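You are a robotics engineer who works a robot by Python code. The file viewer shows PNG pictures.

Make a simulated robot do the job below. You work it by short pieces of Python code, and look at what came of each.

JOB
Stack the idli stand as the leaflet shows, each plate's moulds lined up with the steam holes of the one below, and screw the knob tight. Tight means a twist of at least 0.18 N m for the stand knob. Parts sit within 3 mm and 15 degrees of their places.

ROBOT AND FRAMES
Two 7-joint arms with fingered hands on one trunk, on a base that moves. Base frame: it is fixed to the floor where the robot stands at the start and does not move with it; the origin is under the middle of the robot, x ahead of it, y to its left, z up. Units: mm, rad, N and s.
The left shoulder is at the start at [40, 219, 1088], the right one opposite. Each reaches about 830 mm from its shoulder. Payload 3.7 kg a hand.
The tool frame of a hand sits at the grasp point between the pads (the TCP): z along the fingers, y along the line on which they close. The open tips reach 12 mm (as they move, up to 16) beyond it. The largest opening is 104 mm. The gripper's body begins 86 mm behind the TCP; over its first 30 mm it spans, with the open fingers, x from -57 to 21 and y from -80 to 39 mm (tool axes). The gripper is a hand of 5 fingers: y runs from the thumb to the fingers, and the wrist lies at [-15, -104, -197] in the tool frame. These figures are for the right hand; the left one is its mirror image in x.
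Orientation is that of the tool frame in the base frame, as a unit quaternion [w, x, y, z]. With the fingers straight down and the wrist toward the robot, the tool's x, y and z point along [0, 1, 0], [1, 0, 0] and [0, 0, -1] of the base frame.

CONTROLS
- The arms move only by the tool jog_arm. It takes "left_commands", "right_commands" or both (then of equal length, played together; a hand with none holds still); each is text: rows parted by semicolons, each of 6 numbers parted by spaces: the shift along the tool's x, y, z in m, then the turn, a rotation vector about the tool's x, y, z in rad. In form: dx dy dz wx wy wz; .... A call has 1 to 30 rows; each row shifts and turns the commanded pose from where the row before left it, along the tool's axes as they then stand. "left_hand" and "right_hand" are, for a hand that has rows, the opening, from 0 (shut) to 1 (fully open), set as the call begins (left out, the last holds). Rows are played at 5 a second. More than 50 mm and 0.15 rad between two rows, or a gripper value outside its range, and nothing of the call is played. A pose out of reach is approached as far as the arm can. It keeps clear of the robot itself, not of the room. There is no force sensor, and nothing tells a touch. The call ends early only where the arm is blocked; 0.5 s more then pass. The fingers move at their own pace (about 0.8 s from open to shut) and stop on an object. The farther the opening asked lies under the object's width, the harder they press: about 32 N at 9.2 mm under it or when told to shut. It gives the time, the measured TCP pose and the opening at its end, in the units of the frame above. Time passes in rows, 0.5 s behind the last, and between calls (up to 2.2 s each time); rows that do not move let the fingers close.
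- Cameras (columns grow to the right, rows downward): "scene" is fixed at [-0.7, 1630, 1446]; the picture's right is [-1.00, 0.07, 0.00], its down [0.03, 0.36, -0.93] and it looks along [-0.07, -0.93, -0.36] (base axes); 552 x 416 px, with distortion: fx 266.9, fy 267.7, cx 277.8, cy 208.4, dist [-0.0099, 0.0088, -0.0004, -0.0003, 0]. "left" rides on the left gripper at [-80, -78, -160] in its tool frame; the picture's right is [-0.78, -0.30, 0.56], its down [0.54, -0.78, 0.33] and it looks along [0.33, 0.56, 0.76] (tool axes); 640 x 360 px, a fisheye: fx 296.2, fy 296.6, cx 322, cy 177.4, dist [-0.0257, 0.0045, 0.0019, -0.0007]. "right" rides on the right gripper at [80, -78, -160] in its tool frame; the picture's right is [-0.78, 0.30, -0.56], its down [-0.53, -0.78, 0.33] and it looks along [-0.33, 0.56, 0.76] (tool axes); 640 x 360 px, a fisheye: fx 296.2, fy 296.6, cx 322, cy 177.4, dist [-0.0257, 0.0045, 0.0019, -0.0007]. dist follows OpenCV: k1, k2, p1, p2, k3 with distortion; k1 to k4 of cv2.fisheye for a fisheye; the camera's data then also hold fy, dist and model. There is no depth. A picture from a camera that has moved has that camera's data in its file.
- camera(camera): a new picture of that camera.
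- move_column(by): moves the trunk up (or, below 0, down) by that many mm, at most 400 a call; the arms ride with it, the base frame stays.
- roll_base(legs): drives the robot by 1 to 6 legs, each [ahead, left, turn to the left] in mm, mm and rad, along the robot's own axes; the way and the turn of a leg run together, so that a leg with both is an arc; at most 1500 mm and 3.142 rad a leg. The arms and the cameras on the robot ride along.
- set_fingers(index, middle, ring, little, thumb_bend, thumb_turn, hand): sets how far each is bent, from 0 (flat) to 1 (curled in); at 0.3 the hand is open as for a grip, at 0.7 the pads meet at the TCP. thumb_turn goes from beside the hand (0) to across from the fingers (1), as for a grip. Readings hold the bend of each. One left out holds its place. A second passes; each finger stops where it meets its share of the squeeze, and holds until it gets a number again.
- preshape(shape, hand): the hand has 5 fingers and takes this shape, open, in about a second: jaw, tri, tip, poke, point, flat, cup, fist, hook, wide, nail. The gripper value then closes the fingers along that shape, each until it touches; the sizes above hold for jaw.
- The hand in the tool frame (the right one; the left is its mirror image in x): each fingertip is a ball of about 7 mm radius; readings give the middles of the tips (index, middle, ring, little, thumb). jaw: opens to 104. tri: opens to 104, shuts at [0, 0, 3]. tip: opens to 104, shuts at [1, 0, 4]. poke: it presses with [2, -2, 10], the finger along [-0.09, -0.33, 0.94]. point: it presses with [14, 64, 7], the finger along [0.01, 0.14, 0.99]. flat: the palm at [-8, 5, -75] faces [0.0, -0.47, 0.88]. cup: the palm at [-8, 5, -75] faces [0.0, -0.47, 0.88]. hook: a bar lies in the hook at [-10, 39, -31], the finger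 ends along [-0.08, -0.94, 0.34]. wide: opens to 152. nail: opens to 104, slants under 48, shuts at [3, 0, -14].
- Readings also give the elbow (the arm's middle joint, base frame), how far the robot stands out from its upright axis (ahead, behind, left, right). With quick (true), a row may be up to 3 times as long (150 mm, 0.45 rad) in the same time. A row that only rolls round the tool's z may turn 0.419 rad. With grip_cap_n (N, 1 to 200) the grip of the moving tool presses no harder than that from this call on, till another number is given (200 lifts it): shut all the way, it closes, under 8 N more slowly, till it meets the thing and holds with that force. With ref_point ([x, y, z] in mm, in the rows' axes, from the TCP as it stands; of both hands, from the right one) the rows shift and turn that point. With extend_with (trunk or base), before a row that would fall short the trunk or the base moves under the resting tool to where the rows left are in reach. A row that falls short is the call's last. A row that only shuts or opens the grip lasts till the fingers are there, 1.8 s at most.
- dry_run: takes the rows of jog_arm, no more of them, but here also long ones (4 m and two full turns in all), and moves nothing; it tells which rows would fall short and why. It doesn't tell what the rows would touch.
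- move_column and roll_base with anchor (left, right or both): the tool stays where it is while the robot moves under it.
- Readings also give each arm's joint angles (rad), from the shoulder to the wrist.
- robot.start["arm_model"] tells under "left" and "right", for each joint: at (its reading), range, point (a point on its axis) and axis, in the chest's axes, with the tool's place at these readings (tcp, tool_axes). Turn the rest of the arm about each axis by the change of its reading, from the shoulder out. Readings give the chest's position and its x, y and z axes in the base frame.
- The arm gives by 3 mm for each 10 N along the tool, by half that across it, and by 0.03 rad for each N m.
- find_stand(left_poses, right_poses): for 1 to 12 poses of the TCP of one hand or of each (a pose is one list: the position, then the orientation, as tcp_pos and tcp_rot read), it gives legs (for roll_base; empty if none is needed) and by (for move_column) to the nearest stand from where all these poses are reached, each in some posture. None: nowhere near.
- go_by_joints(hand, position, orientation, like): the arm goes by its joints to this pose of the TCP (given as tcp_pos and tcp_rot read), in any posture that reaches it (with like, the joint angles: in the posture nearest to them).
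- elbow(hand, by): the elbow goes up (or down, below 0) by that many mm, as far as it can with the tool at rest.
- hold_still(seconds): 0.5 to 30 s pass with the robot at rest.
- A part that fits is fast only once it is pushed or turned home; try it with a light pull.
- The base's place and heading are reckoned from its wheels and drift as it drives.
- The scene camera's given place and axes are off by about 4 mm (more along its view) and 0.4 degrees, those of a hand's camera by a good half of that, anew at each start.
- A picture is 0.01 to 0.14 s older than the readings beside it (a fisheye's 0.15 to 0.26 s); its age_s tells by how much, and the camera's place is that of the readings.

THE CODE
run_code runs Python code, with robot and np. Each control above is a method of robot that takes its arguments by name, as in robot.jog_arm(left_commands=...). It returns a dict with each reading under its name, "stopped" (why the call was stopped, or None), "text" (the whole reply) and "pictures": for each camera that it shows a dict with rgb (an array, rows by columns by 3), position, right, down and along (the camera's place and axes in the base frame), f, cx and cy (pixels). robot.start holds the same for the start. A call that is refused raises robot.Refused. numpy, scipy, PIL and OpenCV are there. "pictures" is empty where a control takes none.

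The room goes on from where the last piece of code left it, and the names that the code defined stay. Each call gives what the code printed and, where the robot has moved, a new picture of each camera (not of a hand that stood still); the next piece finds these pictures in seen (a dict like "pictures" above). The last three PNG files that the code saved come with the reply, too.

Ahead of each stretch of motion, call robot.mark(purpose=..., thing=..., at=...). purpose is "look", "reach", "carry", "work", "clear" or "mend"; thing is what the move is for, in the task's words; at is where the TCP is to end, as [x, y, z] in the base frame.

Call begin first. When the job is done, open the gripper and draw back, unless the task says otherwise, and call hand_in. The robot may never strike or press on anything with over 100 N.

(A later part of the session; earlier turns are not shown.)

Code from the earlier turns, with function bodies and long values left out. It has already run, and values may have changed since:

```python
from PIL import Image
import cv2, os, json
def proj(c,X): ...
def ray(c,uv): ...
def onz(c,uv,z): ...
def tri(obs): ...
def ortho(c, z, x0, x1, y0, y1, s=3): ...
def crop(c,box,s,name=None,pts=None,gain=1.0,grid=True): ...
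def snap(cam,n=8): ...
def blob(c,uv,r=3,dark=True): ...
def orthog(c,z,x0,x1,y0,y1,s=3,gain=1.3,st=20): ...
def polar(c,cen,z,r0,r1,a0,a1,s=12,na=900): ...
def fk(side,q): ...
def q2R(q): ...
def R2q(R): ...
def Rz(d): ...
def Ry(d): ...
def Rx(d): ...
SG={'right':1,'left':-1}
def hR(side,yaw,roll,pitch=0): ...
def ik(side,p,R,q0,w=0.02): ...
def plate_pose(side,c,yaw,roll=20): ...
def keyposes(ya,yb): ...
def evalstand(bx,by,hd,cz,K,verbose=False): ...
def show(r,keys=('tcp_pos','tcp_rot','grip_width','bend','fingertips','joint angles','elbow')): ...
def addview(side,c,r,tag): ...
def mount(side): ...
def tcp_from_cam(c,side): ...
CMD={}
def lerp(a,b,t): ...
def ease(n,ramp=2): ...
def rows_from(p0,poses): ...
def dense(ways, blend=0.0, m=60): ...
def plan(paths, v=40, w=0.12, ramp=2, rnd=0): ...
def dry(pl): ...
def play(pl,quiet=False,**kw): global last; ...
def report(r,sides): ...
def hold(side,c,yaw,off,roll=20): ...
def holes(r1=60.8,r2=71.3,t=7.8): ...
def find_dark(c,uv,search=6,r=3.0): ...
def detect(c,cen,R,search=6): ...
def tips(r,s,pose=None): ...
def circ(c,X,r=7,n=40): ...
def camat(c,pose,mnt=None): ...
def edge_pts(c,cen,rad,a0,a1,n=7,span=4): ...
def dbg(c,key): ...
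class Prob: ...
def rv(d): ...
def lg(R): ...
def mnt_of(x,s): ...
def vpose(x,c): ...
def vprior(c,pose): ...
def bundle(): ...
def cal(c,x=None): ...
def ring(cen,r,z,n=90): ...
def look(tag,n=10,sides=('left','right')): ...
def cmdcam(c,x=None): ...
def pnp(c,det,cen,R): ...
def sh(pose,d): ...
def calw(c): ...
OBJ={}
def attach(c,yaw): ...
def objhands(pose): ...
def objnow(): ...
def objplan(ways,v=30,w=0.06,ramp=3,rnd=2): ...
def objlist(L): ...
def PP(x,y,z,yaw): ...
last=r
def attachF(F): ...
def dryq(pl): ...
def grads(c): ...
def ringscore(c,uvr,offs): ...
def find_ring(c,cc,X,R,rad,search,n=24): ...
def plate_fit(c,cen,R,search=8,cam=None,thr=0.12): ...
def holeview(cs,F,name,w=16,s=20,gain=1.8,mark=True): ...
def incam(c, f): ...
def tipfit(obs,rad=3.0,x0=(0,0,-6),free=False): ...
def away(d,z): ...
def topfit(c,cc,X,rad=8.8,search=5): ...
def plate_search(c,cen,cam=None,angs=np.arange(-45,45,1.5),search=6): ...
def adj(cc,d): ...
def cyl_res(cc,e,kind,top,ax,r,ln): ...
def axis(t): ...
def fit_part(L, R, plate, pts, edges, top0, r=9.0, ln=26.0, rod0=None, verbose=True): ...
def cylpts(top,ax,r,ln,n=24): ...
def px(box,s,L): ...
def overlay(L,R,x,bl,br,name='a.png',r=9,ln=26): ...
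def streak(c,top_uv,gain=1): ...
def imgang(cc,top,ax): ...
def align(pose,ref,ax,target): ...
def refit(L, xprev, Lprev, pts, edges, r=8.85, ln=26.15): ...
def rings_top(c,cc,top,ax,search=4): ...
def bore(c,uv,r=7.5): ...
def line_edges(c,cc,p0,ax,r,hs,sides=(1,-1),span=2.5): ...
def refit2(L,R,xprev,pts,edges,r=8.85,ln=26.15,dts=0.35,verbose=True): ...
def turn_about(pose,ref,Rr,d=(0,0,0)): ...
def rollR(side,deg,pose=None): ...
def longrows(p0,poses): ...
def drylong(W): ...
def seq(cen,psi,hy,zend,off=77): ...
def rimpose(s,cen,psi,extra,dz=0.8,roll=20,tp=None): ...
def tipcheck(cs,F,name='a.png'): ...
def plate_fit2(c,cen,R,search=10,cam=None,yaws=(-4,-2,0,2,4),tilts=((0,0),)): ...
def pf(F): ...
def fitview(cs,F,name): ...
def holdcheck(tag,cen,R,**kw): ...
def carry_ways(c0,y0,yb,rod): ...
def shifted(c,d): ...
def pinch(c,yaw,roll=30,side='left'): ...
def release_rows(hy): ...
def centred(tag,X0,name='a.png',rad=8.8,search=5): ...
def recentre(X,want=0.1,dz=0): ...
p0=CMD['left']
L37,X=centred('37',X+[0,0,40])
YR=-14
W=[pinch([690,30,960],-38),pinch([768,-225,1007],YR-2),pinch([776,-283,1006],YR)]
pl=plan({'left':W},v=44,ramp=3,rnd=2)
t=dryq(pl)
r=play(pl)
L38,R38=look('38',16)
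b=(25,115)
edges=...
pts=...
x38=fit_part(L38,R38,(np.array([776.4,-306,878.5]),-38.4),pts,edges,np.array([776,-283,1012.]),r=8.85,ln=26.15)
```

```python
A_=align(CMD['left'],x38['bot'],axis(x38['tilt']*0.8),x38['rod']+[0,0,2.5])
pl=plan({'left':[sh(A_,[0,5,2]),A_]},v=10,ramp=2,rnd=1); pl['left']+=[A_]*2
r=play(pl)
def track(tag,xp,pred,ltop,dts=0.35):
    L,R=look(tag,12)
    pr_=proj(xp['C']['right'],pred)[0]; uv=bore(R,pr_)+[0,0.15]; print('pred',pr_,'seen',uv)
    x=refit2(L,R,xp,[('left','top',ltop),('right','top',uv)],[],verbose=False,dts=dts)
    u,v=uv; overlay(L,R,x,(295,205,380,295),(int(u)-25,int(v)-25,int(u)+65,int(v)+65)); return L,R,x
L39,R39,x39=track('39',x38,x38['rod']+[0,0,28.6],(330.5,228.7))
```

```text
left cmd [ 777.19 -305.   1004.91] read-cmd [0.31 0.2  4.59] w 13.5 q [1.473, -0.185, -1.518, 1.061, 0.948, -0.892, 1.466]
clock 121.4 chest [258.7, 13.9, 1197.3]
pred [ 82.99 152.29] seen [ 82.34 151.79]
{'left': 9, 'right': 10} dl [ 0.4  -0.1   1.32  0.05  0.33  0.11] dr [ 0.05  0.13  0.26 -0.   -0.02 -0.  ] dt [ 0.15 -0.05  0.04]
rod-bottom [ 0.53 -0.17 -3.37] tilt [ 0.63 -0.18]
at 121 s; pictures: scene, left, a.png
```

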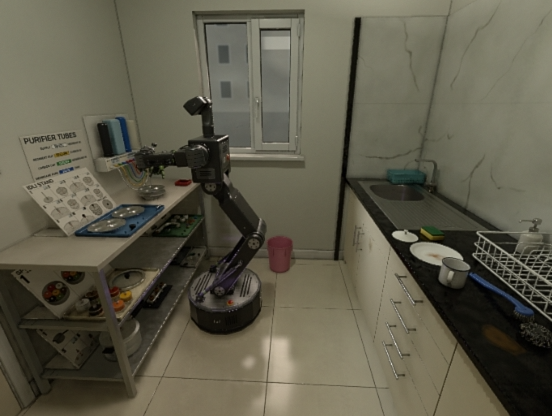

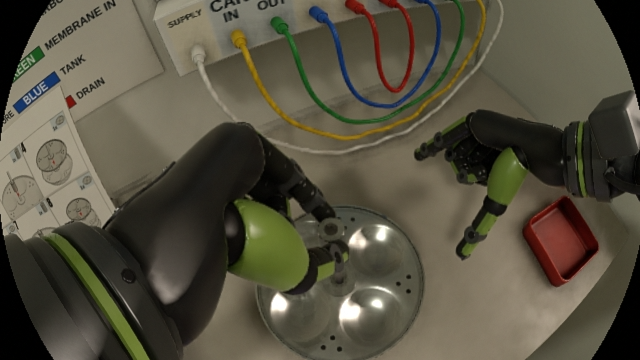

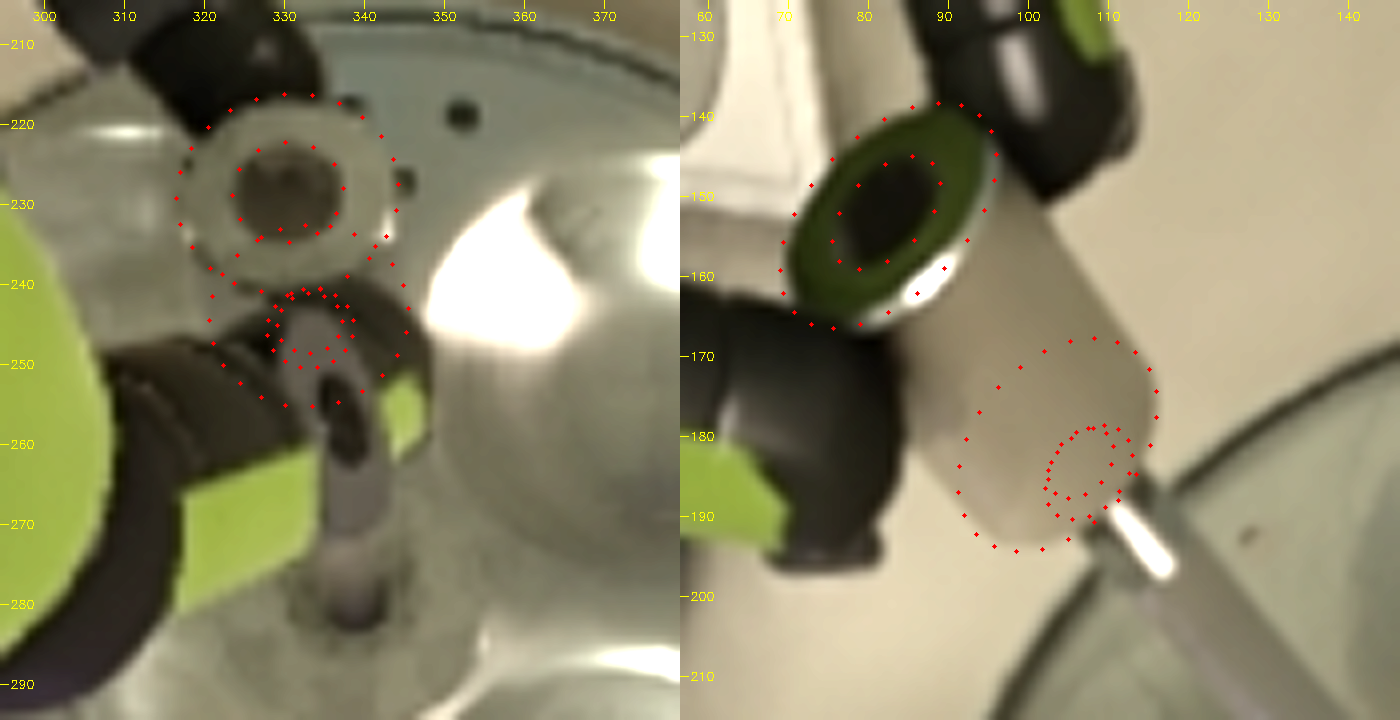

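```python
d=x39['rod']-x39['bot']; T=sh(CMD['left'],[d[0],d[1],0])
r=play({'left':[sh(T,[0,0,-z]) for z in (0.5,2,3.5,5.5,8,11,14,15.5,15.5,15.5)]}); show(r,('grip_width','fingertips'))
L40,R40,x40=track('40',x39,x39['top']+[d[0],d[1],-15.5],(330.5,228.7))
```

```text
left cmd [ 777.73 -305.17  989.41] read-cmd [ 0.27 -0.63  3.29] w 13.5 q [1.442, -0.19, -1.531, 1.045, 0.923, -0.869, 1.47]
clock 123.5 chest [258.7, 14.0, 1197.3]
stopped None clock 123.5
  left grip_width 13.5
  left fingertips [[-0.8, 12.2, 3.6], [7.1, -2.5, -56.9], [25.3, -5.6, -62.8], [36.5, -6.5, -69.0], [-0.4, -14.4, 3.4]]
  right grip_width 98.9
  right fingertips [[-0.8, 58.0, 2.6], [-9.3, -3.6, -47.3], [-25.3, -6.9, -55.6], [-36.0, -7.4, -61.8], [0.4, -59.6, 2.5]]
  base [253.7, 15.7, -0.123] chest [258.7, 14.0, 1197.3]
pred [ 95.91 168.9 ] seen [ 94.56 168.22]
{'left': 9, 'right': 9} dl [ 0.2   0.88  0.36  0.02 -0.05 -0.07] dr [-0.15 -0.08  0.14  0.01 -0.03  0.01] dt [-0.15  0.07  0.01]
rod-bottom [-0.19 -0.94 11.71] tilt [ 0.58 -0.2 ]
at 124 s; pictures: scene, left, a.png
```

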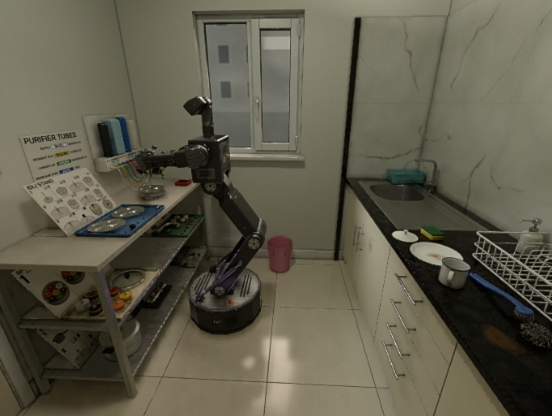

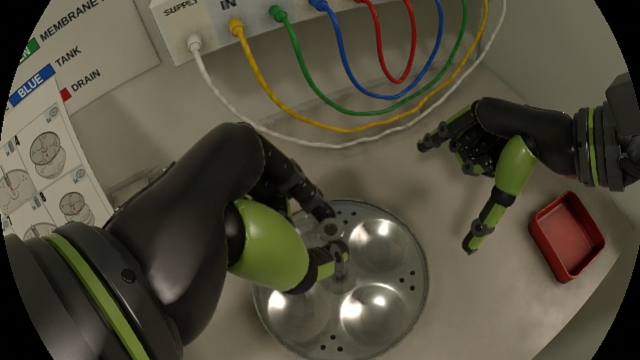

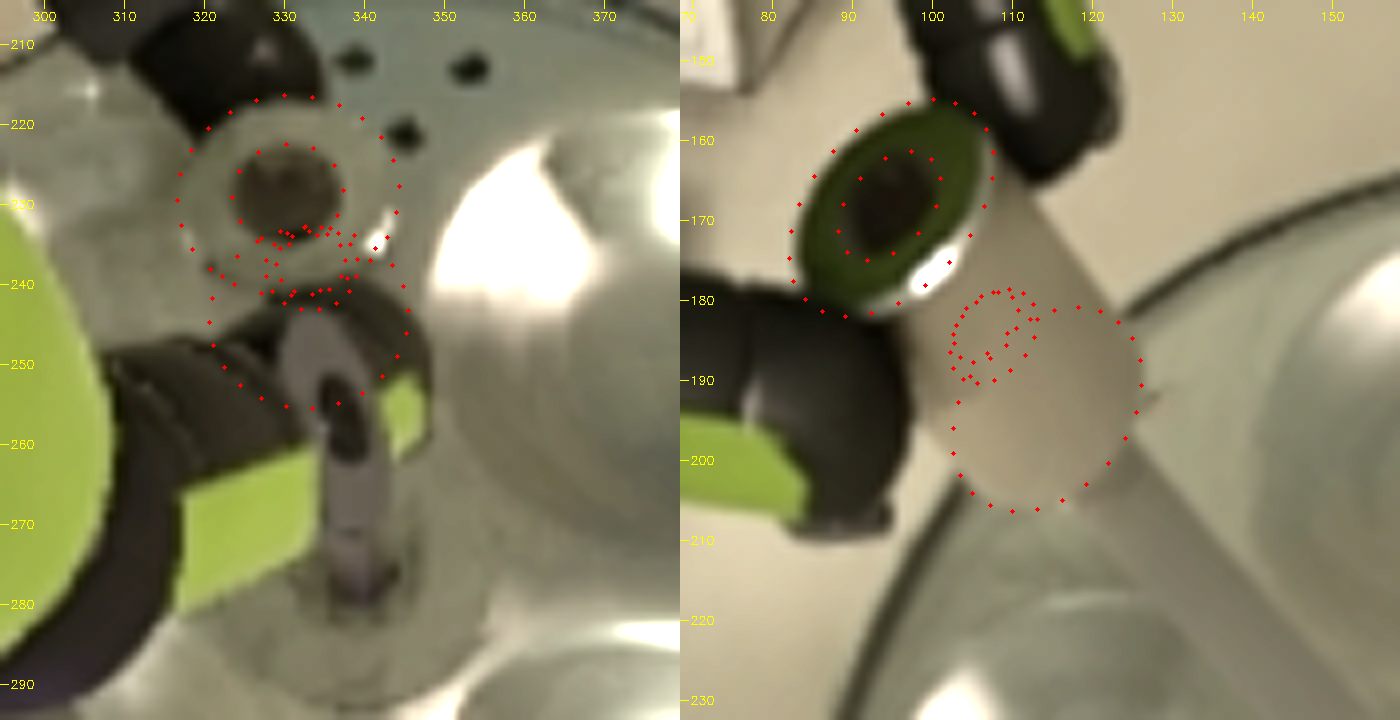

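```python
drop=x40['bot'][2]-(x40['pl'][2]+2.0)-0.3; print(drop)
T=sh(CMD['left'],[-0.1,-0.5,0])
pl=plan({'left':[sh(T,[0,0,-6]),sh(T,[0,0,-drop])]},v=14,ramp=3); pl['left']+=[pl['left'][-1]]; t=dryq(pl); print(len(pl['left']),t); assert t.startswith('every')
r=play(pl); show(r,('grip_width','fingertips'))
L41,R41=look('41',10)
cc=x40['C']['right']; f=plate_fit(R41,x40['pl'][:3],Rz(-38.3),6,cam=cc); pf([f])
u,v=proj(cc,f[0]+[0,0,14])[0]
crop(R41,(int(u)-40,int(v)-40,int(u)+40,int(v)+40),11,'a.png',gain=1.8,pts=proj(cc,cylpts(f[0]+[0,0,28.2],np.array([0,0,1.]),9,26.15)));
```

```text
86.59367241537844
11 every row is in reach
left cmd [ 777.63 -305.67  902.82] read-cmd [-0.03 -0.83  3.08] w 13.1 q [1.285, -0.229, -1.604, 0.922, 0.805, -0.723, 1.485]
clock 125.8 chest [259.1, 13.5, 1199.1]
stopped None clock 125.8
  left grip_width 13.1
  left fingertips [[-0.8, 12.2, 3.6], [7.1, -2.5, -56.9], [25.3, -5.3, -63.1], [36.5, -6.5, -69.0], [-0.5, -16.4, 3.7]]
  right grip_width 98.9
  right fingertips [[-0.8, 58.0, 2.6], [-9.3, -3.6, -47.3], [-25.3, -6.9, -55.6], [-36.0, -7.4, -61.8], [0.4, -59.6, 2.5]]
  base [253.7, 15.7, -0.123] chest [259.1, 13.5, 1199.1]
[ 775.84 -306.37  877.57] [  0.62   0.03 -38.26] 0.16 [0, 1, 2, 4, 6, 7, 8, 9, 10, 11]
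at 126 s; pictures: scene, left, a.png
```

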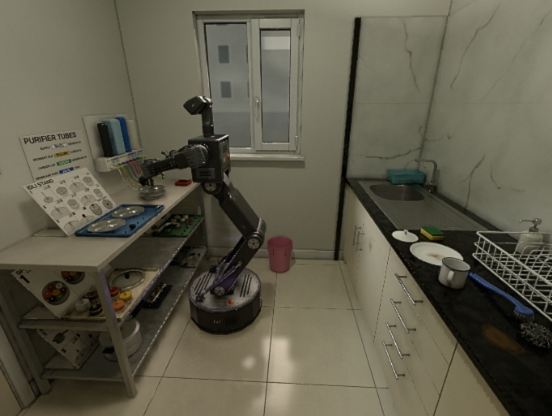

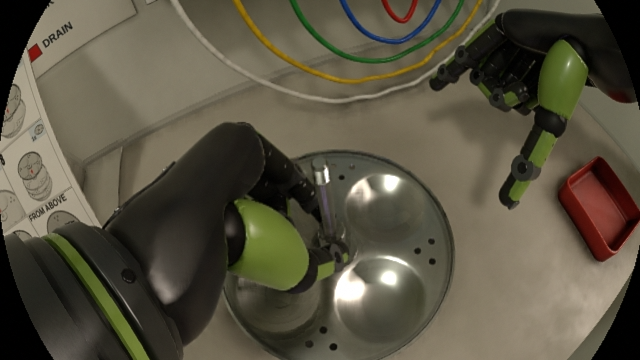

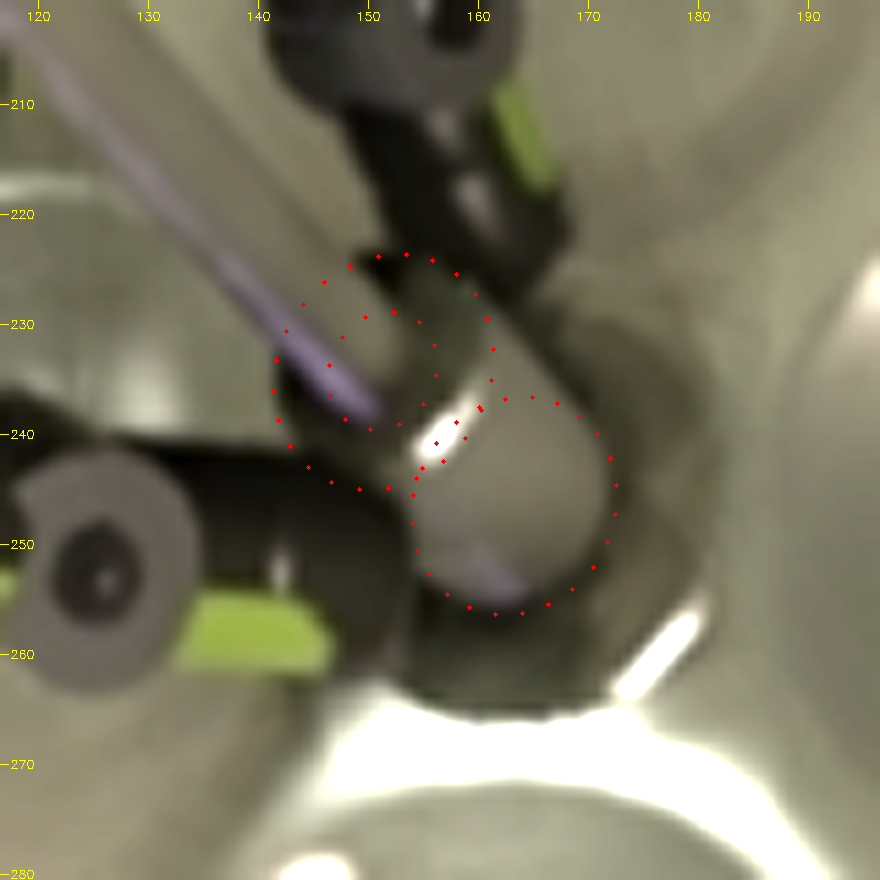

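```python
P0=CMD['left']; cBl=np.array([830.6,230.3,835.7]); psi=0
robot.mark(purpose='clear',thing='spacer',at=[780,-240,940])
W1=[sh(P0,[0,0,-0.8]),sh(P0,[0,1,0]),sh(P0,[2,14,8]),(P0[0]+[5,42,24],hR('left',-12,28))]
keep=dict(CMD); CMD['left']=W1[-1]; CMD['right']=sh(CMD['right'],[4,0,20]); R1_=CMD['right']
W={'left':[hold('left',[790,-255,975],-9,84,23),hold('left',[797,-120,985],-6,84),hold('left',cBl+[0,-40,65],psi-1,85),hold('left',cBl+[0,0,27],psi,85)],
   'right':[hold('right',[785,-320,1008],-16,84,25),hold('right',[795,-150,1010],-8,84),hold('right',cBl+[0,-40,65],psi-1,85),hold('right',cBl+[0,0,27],psi,85)]}
pl=plan(W,v=46,ramp=1,rnd=1); CMD.update(keep); pl={s:p+[p[-1]] for s,p in pl.items()}
first={'left':W1,'right':[lerp(CMD['right'],R1_,t) for t in (0,0.05,0.4,1)]}
full={s:first[s]+pl[s] for s in SG}; t=dryq(full); print(len(full['left']),t); assert t.startswith('every')
print(np.array([p[0] for p in full['right']])[3:12])
r=play(first,left_hand=0.95,right_hand=0.95,grip_cap_n=200,quiet=True)
robot.mark(purpose='reach',thing='idli plate',at=hold('right',cBl,psi,79)[0].round().tolist())
r=play(pl); show(r,('grip_width','bend','fingertips'))
L42,R42=look('42',10)
F=[plate_search(c,cBl+[0,0,d]) for c,d in ((L42,-2),(R42,0))]; pf(F)
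```

```text
22 every row is in reach
[[ 779.   -432.    950.  ]
 [ 774.87 -424.44  965.08]
 [ 769.12 -413.74  986.11]
 [ 765.62 -393.76 1004.18]
 [ 768.15 -358.52 1010.53]
 [ 773.67 -315.72 1011.06]
 [ 779.18 -272.97 1011.27]
 [ 784.7  -230.78 1007.75]
 [ 790.23 -189.58  997.71]]
left cmd [831.6  316.05 864.77] read-cmd [ 0.1  -0.65  0.63] w 96.3 q [1.286, 1.22, -1.703, 1.569, 1.36, -0.442, 0.689]
right cmd [831.6  144.55 864.77] read-cmd [ 0.6  -1.35 -0.47] w 94.9 q [1.244, -0.113, -1.613, 1.049, -2.407, 0.873, -1.705]
clock 133.0 chest [259.4, 19.9, 1199.2]
stopped None clock 133.0
  left grip_width 96.3
  left bend [0.32, 0.93, 0.95, 0.96, 0.33, 0.98]
  left fingertips [[-0.1, 55.7, 2.6], [9.2, -4.3, -47.4], [24.7, -6.8, -55.0], [35.7, -8.2, -62.1], [-0.4, -57.2, 1.2]]
  right grip_width 94.9
  right bend [0.32, 0.93, 0.95, 0.96, 0.32, 0.97]
  right fingertips [[0.7, 56.8, 3.1], [-9.3, -3.6, -47.3], [-25.3, -6.9, -55.6], [-36.0, -7.4, -61.8], [-0.3, -58.2, 1.9]]
  base [253.7, 15.7, -0.123] chest [259.4, 19.9, 1199.2]
[830.85 231.24 836.24] [ 0.47  0.34 37.4 ] 0.07 [0, 1, 2, 3, 4, 5, 6, 7, 8, 9, 10, 11]
[829.1  229.1  836.87] [ 0.17  0.16 37.38] 0.1 [0, 1, 2, 3, 4, 5, 6, 7, 8, 9, 10, 11]
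at 133 s; pictures: scene, right, left
```

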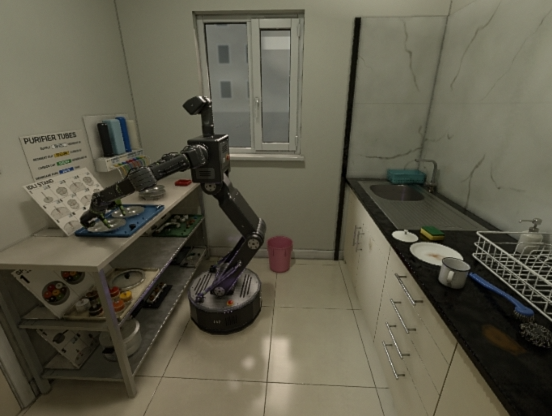

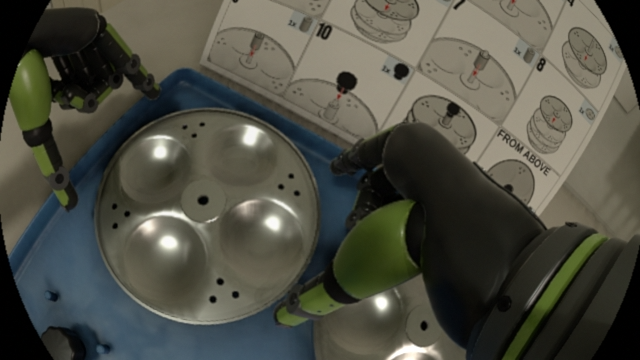

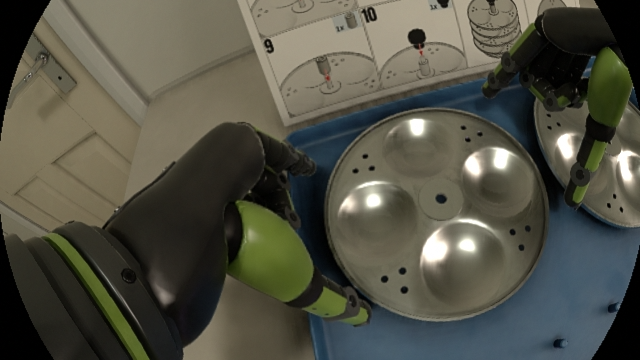

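```python
def rimpose2(s,cen,psi,extra,zi=-3.0,zt=-1.5,roll=20,tp=None):
    tp=np.array(last[s+'_fingertips'])[[0,4]] if tp is None else tp
    tp=tp.copy(); tp[:,0]*=0.4; mid=tp.mean(0); hd=abs(tp[0,1]-tp[1,1])/2; off=np.sqrt(97.1**2-hd**2)+extra
    R=hR(s,psi,roll); dz=((tp[0]-tp[1])@R.T)[2]; ey=Rz(psi)@np.array([0,1.,0])
    R=rv(ey*np.degrees((dz-(zi-zt))/(2*hd)))@R
    return np.array(cen)+[0,0,(zi+zt)/2]+ey*(-SG[s]*off)-R@mid,R
def roomview(c,f,CEN,psi,name,box):
    x0,x1,y0,y1=box; im=orthog(cmdcam(c),f[0][2]+6.3,x0,x1,y0,y1,4,gain=2.0)
    for s in SG:
        p,R=rimpose2(s,CEN[s],psi,4)
        for k in (0,4):
            q=p+R@np.array(last[s+'_fingertips'][k])-CEN[s]+f[0]; cv2.circle(im,(int((y1-q[1])*4),int((x1-q[0])*4)),28,(255,0,0),1)
    Image.fromarray(im).save(name)
CEN={'left':F[0][0],'right':F[1][0]}; psi=0
roomview(R42,F[1],CEN,psi,'a.png',(710,960,100,370))
for s in SG:
    p,R=rimpose2(s,CEN[s],psi,4); print(p+np.array(last[s+'_fingertips'])[[0,4]]@R.T-CEN[s])
```

```text
[[ 57.5  -81.46  -2.86]
 [-57.5  -82.81  -1.56]]
[[ 56.45  82.77  -2.98]
 [-56.45  82.96  -1.42]]
at 133 s; pictures: a.png
```

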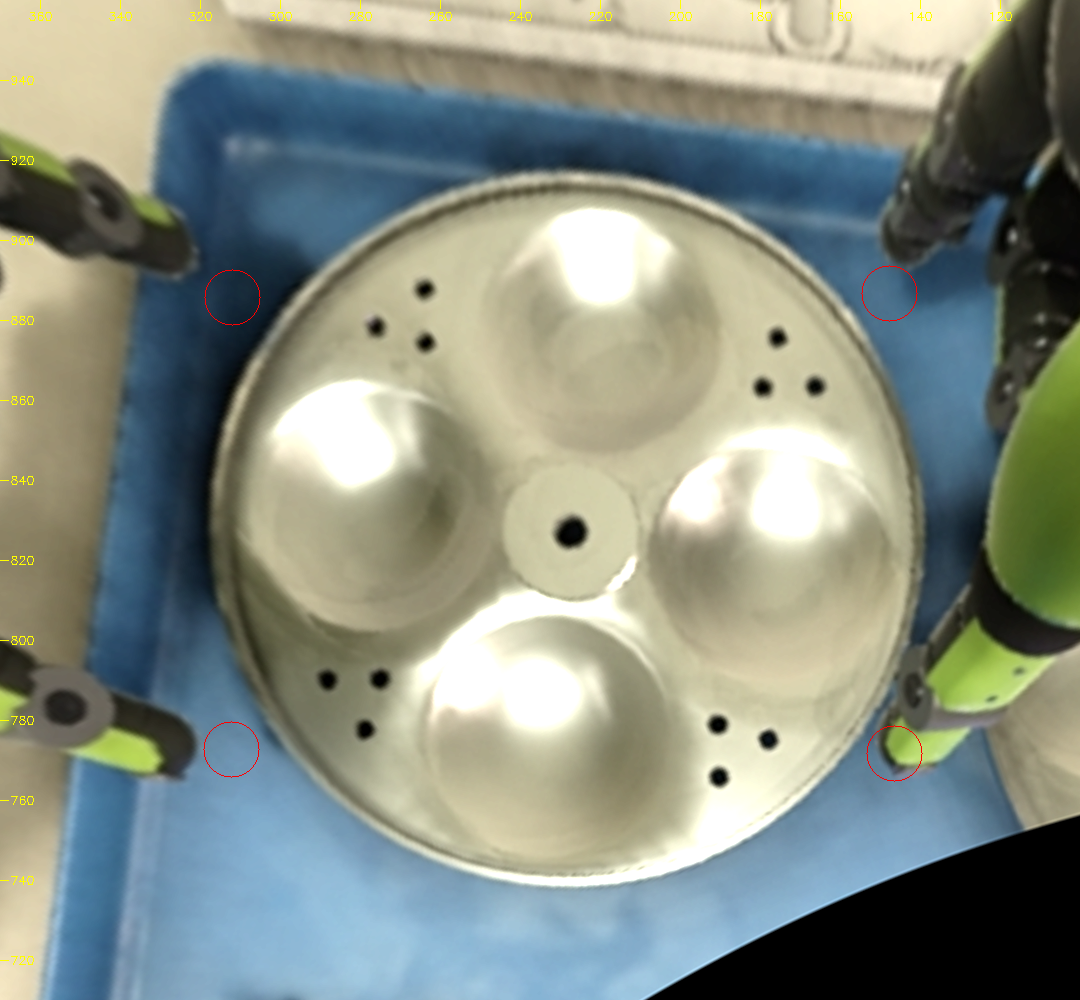

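```python
pl={s:[sh(rimpose2(s,CEN[s],psi,4),[0,0,z]) for z in (22,12,5,1,0,0)] for s in SG}
r=play(pl)
L43,R43=look('43',8)
F=[plate_fit(c,f[0],f[1],6) for c,f in zip((L43,R43),F)]; pf(F)
tipcheck((L43,R43),F)
```

```text
right cmd [829.81 145.93 836.94] read-cmd [-0.81 -0.93  0.86] w 94.9 q [1.201, -0.134, -1.639, 0.995, -2.436, 0.824, -1.695]
left cmd [831.6  314.99 835.74] read-cmd [ 1.2  -1.59  0.56] w 96.3 q [1.227, 1.18, -1.712, 1.515, 1.34, -0.377, 0.696]
clock 134.5 chest [259.4, 20.0, 1199.2]
[830.08 232.86 835.76] [ 0.44  0.29 37.38] 0.09 [0, 1, 2, 3, 4, 5, 6, 7, 8, 9, 10, 11]
[830.74 230.59 836.34] [ 0.16  0.21 37.35] 0.08 [0, 1, 2, 3, 4, 5, 6, 7, 8, 9, 10, 11]
left 0 r 99.3 z -2.5
left 4 r 98.6 z -0.9
right 0 r 100.0 z -2.3
right 4 r 103.0 z -1.0
at 135 s; pictures: scene, right, left, a.png
```

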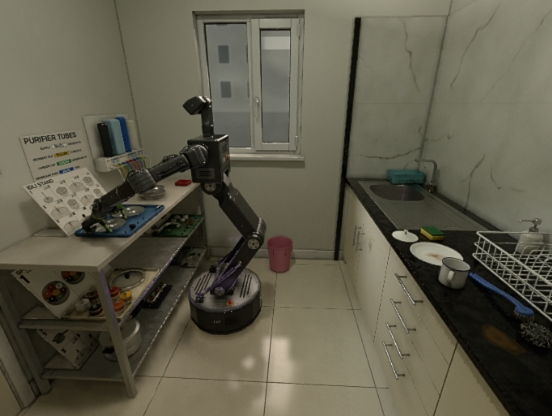

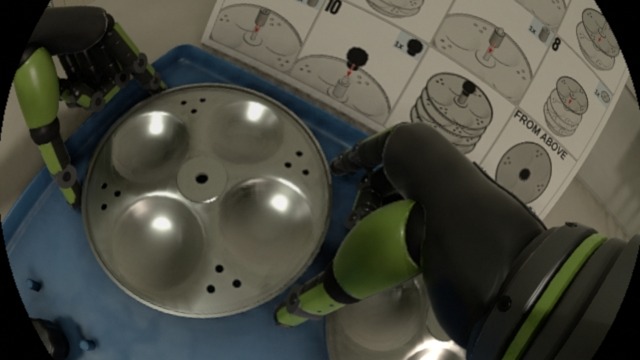

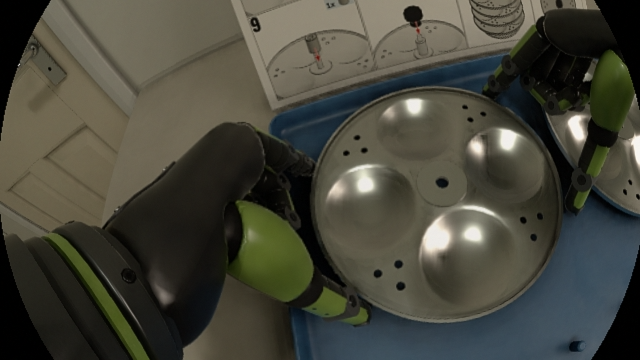

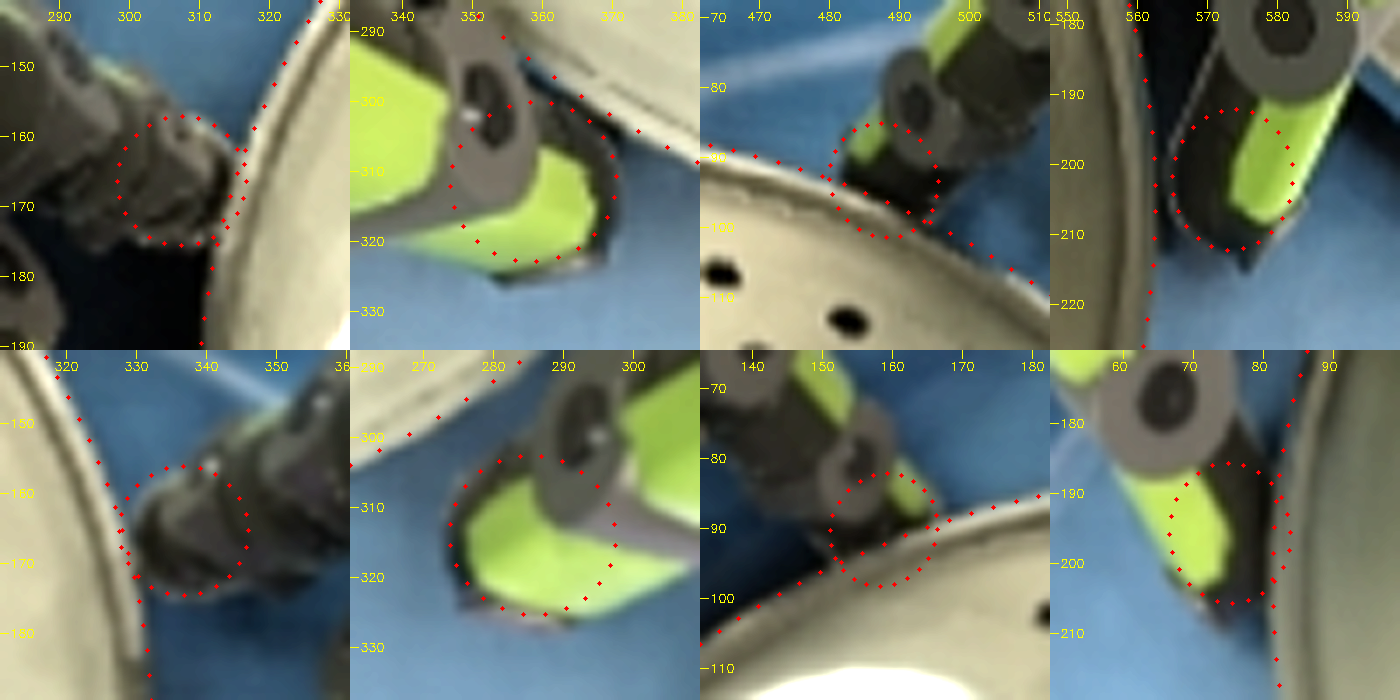

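```python
CEN={'left':F[0][0],'right':F[1][0]}
G={s:[rimpose2(s,CEN[s],psi,e) for e in (0.5,-1.5,-3,-4)] for s in SG}
r=play(G,quiet=True)
robot.mark(purpose='carry',thing='idli plate',at=[735,-370,908])
r=play({s:[G[s][-1]]*3+[sh(G[s][-1],[0,0,z]) for z in (2,6,12,18,22,22)] for s in SG},left_hand=0.91,right_hand=0.91,grip_cap_n=12); show(r,('grip_width','bend','fingertips'))
L44,R44,F=holdcheck('44',{s:CEN[s]+[0,0,23] for s in SG},Rz(39),yaws=(-6,-4,-2,0,2,4,6))
```

```text
right cmd [831.45 155.41 858.41] read-cmd [-0.25 -3.21  0.39] w 92.7 q [1.237, -0.15, -1.625, 1.005, -2.409, 0.864, -1.698]
left cmd [830.83 308.61 857.26] read-cmd [0.97 0.89 1.24] w 94.1 q [1.26, 1.206, -1.686, 1.567, 1.314, -0.443, 0.731]
clock 138.1 chest [259.6, 20.2, 1199.2]
stopped None clock 138.1
  left grip_width 94.1
  left bend [0.34, 0.94, 0.96, 0.97, 0.34, 0.99]
  left fingertips [[0.9, 51.0, 3.9], [9.0, -4.4, -49.8], [25.5, -6.0, -56.9], [37.1, -7.2, -64.0], [3.2, -51.9, 3.4]]
  right grip_width 92.7
  right bend [0.35, 0.95, 0.97, 0.98, 0.36, 0.99]
  right fingertips [[-1.1, 50.1, 5.1], [-8.7, -3.7, -50.3], [-25.9, -7.3, -57.9], [-36.0, -8.6, -63.4], [-1.9, -53.2, 3.5]]
  base [253.7, 15.7, -0.123] chest [259.6, 20.2, 1199.2]
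[828.39 231.09 857.12] [ 0.55  1.25 33.49] 0.14 [0, 1, 2, 3, 4, 5, 6, 7, 8, 9, 10, 11]
[829.29 233.4  858.68] [ 0.73  1.07 33.81] 0.12 [0, 1, 2, 3, 4, 5, 6, 7, 8, 9, 10, 11]
left 0 r 93.8 z -2.9; left 4 r 93.5 z -5.5; right 0 r 93.4 z -4.0; right 4 r 93.7 z -4.5;
at 138 s; pictures: scene, right, left
```

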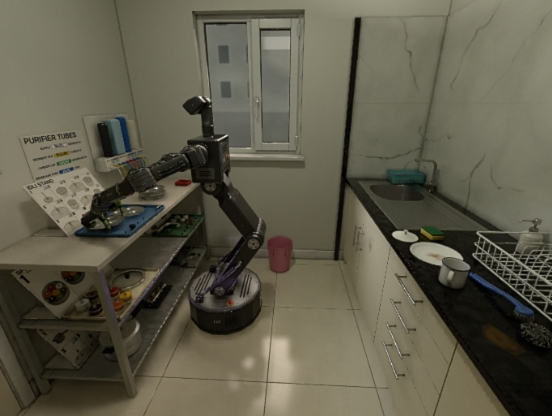

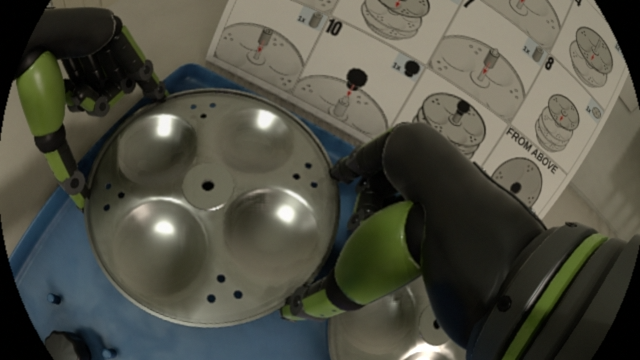

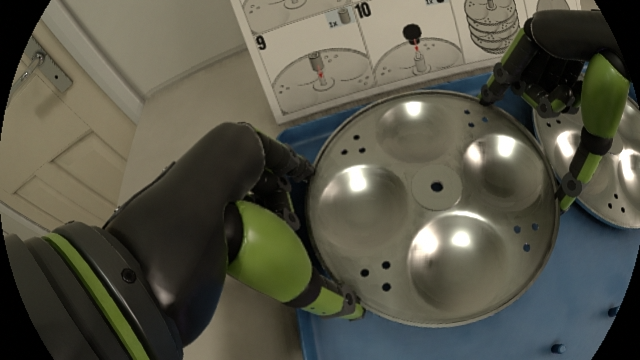

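```python
print(attachF(F)); o=objnow(); Y3=6.3; RODP=np.array([776.3,-305.3])
ways=carry_ways(o[0],lg(o[1])[2],Y3,RODP); ways[-1]=PP(*RODP,985,Y3)
print(drylong(objlist(ways+[PP(*RODP,940,Y3),PP(*RODP,902,Y3)])))
pl=objplan(ways,v=36,w=0.06,ramp=4,rnd=1); pl={s:p+[p[-1]]*2 for s,p in pl.items()}; t=dryq(pl); print(len(pl['left']),t); assert t.startswith('every')
r=play(pl); show(r,('grip_width','fingertips'))
o=objnow(); L45,R45,F=holdcheck('45',o[0],o[1])
holeview((L45,R45),F,'a.png',w=13,s=26,gain=2.2)
```

```text
(array([828.84, 232.24, 857.9 ]), array([ 0.64,  1.16, 33.65]))
every row is in reach
23 every row is in reach
right cmd [ 743.3  -374.73  985.93] read-cmd [-1.8  -4.97 -0.03] w 92.4 q [1.367, 1.297, -1.433, 1.894, -2.091, 0.922, -1.915]
left cmd [ 813.17 -238.39  984.04] read-cmd [-0.07 -2.71  3.66] w 92.3 q [1.522, -0.072, -1.602, 1.014, 1.255, -0.82, 0.963]
clock 143.1 chest [258.6, 15.2, 1198.5]
stopped None clock 143.1
  left grip_width 92.3
  left fingertips [[1.1, 53.1, 4.0], [9.0, -4.4, -49.8], [24.9, -6.9, -56.8], [36.0, -8.0, -63.0], [0.9, -52.7, 3.6]]
  right grip_width 92.4
  right fingertips [[0.8, 53.5, 3.8], [-8.6, -4.0, -48.3], [-25.0, -7.2, -56.7], [-36.6, -8.3, -62.4], [-1.8, -54.3, 1.6]]
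  base [253.7, 15.7, -0.123] chest [258.6, 15.2, 1198.5]
[ 775.62 -306.26  982.78] [1.36 0.96 5.57] 0.15 [0, 1, 2, 3, 4, 6, 7, 8, 9, 10, 11]
[ 777.31 -305.85  986.66] [1.79 0.9  5.62] 0.18 [0, 1, 2, 4, 5, 6, 8, 9, 10, 11]
left 0 r 95.0 z -1.2; left 4 r 92.0 z -5.8; right 0 r 92.9 z -0.0; right 4 r 94.2 z -3.9;
at 143 s; pictures: scene, right, left, a.png
```

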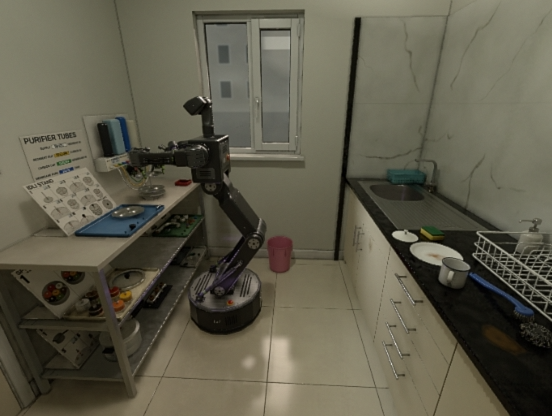

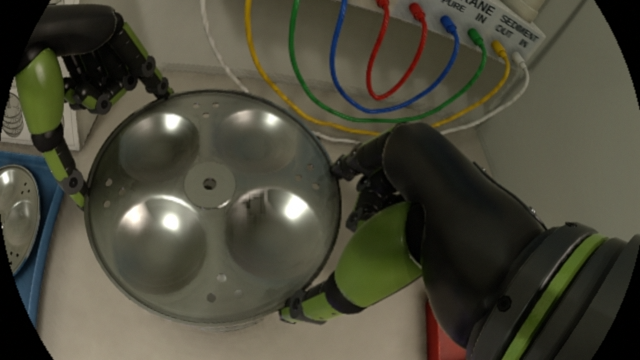

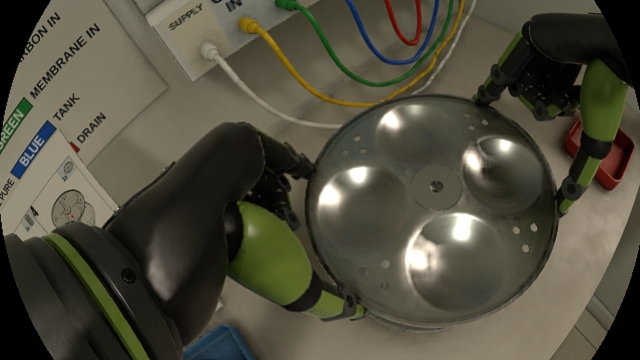

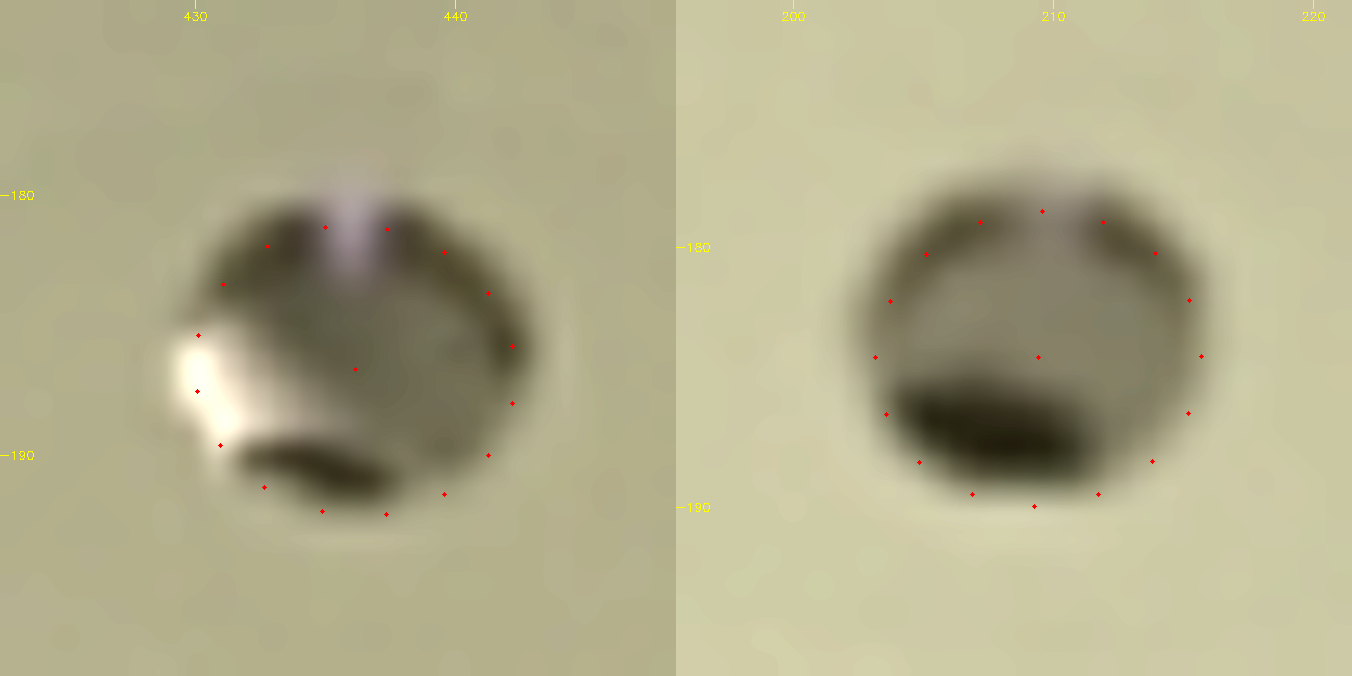

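```python
eL=edge_pts(L45,(433.6,194.5),5.2,-105,-50,7,span=1.2); eR=edge_pts(R45,(206.8,190.3),5.2,-120,-30,9,span=1.3)
obs=[(incam(L45,F[0]),eL),(incam(R45,F[1]),eR)]
t,e=tipfit(obs,3.8,(0,2,-6)); print(t,e)
print(attachF(F)); o=OBJ['pose']
tgt=(o[0]+[t[0],t[1],max(t[2]+3.8,-2.0)],Rz(Y3))
r=play(objlist([lerp(o,tgt,0.5),tgt,tgt,tgt,tgt]))
L46,R46,F=holdcheck('46',tgt[0],tgt[1],yaws=(0,))
holeview((L46,R46),F,'a.png',w=13,s=26,gain=2.2)
```

```text
[-0.15  2.26 -6.97] 0.26816964425849094
(array([ 776.47, -306.05,  984.72]), array([1.57, 0.93, 5.59]))
right cmd [ 743.97 -372.82  985.18] read-cmd [-1.17 -4.58  0.62] w 92.4 q [1.36, 1.295, -1.436, 1.908, -2.133, 0.913, -1.902]
left cmd [ 812.2  -235.72  980.89] read-cmd [-0.9  -2.68  2.71] w 92.3 q [1.51, -0.038, -1.613, 1.073, 1.199, -0.787, 1.031]
clock 144.2 chest [258.6, 15.2, 1198.5]
[ 776.28 -304.16  980.8 ] [-0.1   0.02  6.66] 0.17 [0, 1, 2, 3, 4, 6, 7, 8, 9, 10, 11]
[ 776.85 -303.29  985.7 ] [-1.63  1.18  6.19] 0.19 [0, 1, 2, 3, 4, 5, 7, 9, 10]
left 0 r 94.3 z -1.3; left 4 r 92.2 z -6.0; right 0 r 94.0 z -4.5; right 4 r 94.3 z -9.5;
at 144 s; pictures: scene, left, a.png
```

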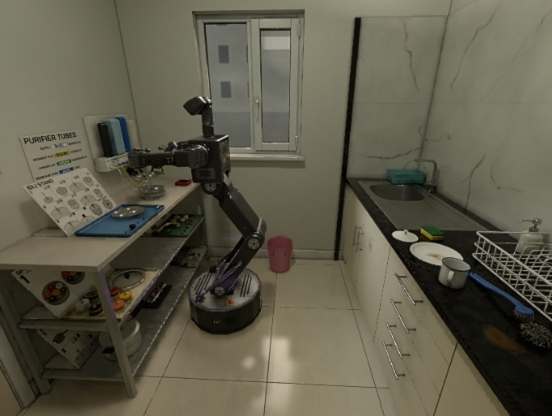

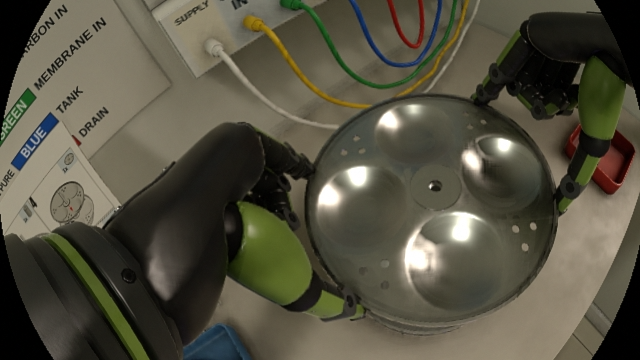

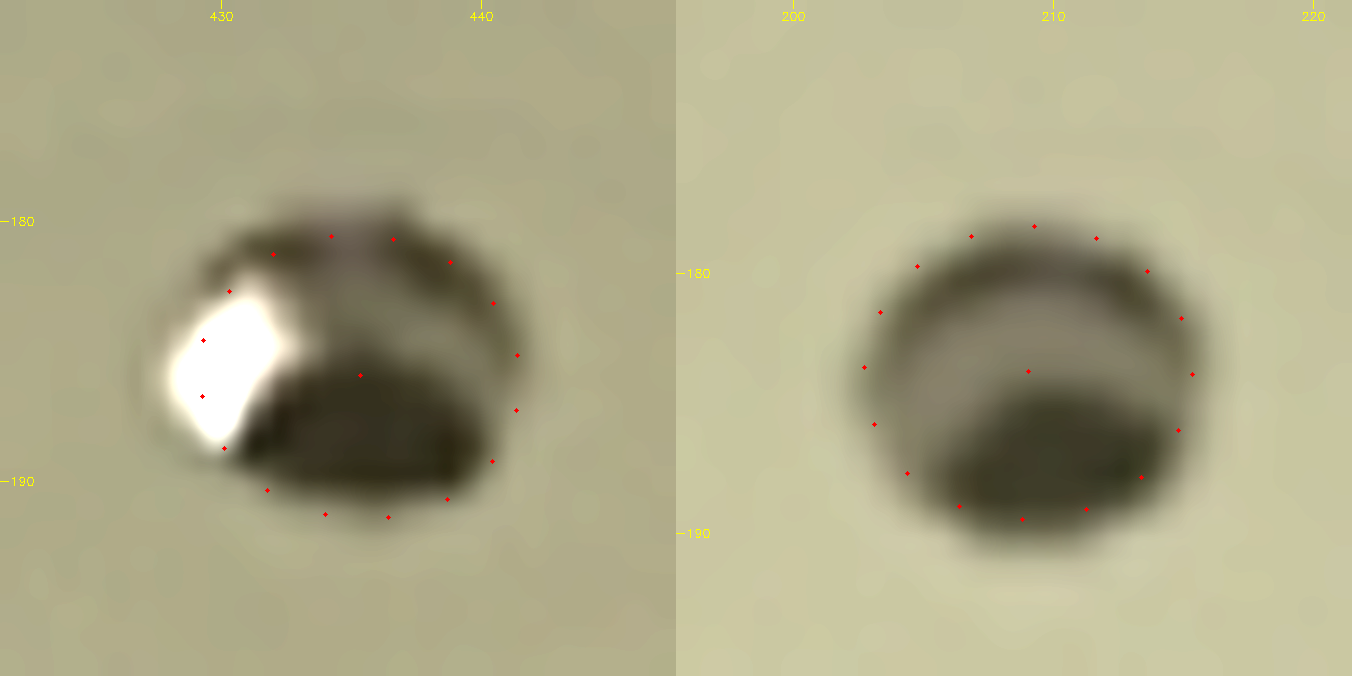

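```python
def holecam(c,f,uv):
    # plate-centred camera, shifted so that the hub hole (z=+1.5) falls on the seen pixel
    cc=incam(c,f); Q=onz(cc,uv,1.5)[0]; cc['position']=cc['position']-np.r_[Q[:2],0]; return cc
eL=edge_pts(L46,(435.3,190.5),5.2,-110,-25,8,span=1.3); eR=edge_pts(R46,(210.3,189.6),5.2,-150,-40,10,span=1.4)
obs=[(holecam(L46,F[0],(435.1,185.2)),eL),(holecam(R46,F[1],(209.2,184.4)),eR)]
t,e=tipfit(obs,3.8,(0,0,-4)); print(t,e)
o=objnow(); o=sh(o,[t[0],t[1],0])
if np.hypot(t[0],t[1])<1.6:
    r=play(objlist([sh(o,[0,0,-d]) for d in (0,0.7,2,4,6.5,9,12,12)]))
    L47,R47,F=holdcheck('47',o[0]-[0,0,12],o[1],yaws=(0,))
    holeview((L47,R47),F,'a.png',w=26,s=13,gain=2.0,mark=False)
```

```text
[-0.06 -0.62 -5.31] 0.15637928699838335
right cmd [ 743.91 -373.44  973.18] read-cmd [-1.11 -4.16  1.22] w 92.4 q [1.335, 1.293, -1.443, 1.902, -2.159, 0.887, -1.888]
left cmd [ 812.14 -236.34  968.89] read-cmd [ 0.36 -2.96  2.21] w 92.3 q [1.485, -0.044, -1.62, 1.059, 1.183, -0.768, 1.028]
clock 146.1 chest [258.7, 15.3, 1198.5]
[ 775.93 -304.63  969.74] [-0.56  0.7   6.3 ] 0.13 [0, 1, 2, 4, 5, 7, 8, 9, 11]
[ 776.62 -304.33  973.46] [-1.9   1.86  6.1 ] 0.23 [0, 1, 2, 3, 5, 6, 8, 9, 10]
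left 0 r 94.5 z -1.0; left 4 r 92.1 z -6.3; right 0 r 93.6 z -4.6; right 4 r 93.2 z -9.8;
at 146 s; pictures: scene, right, left, a.png
```

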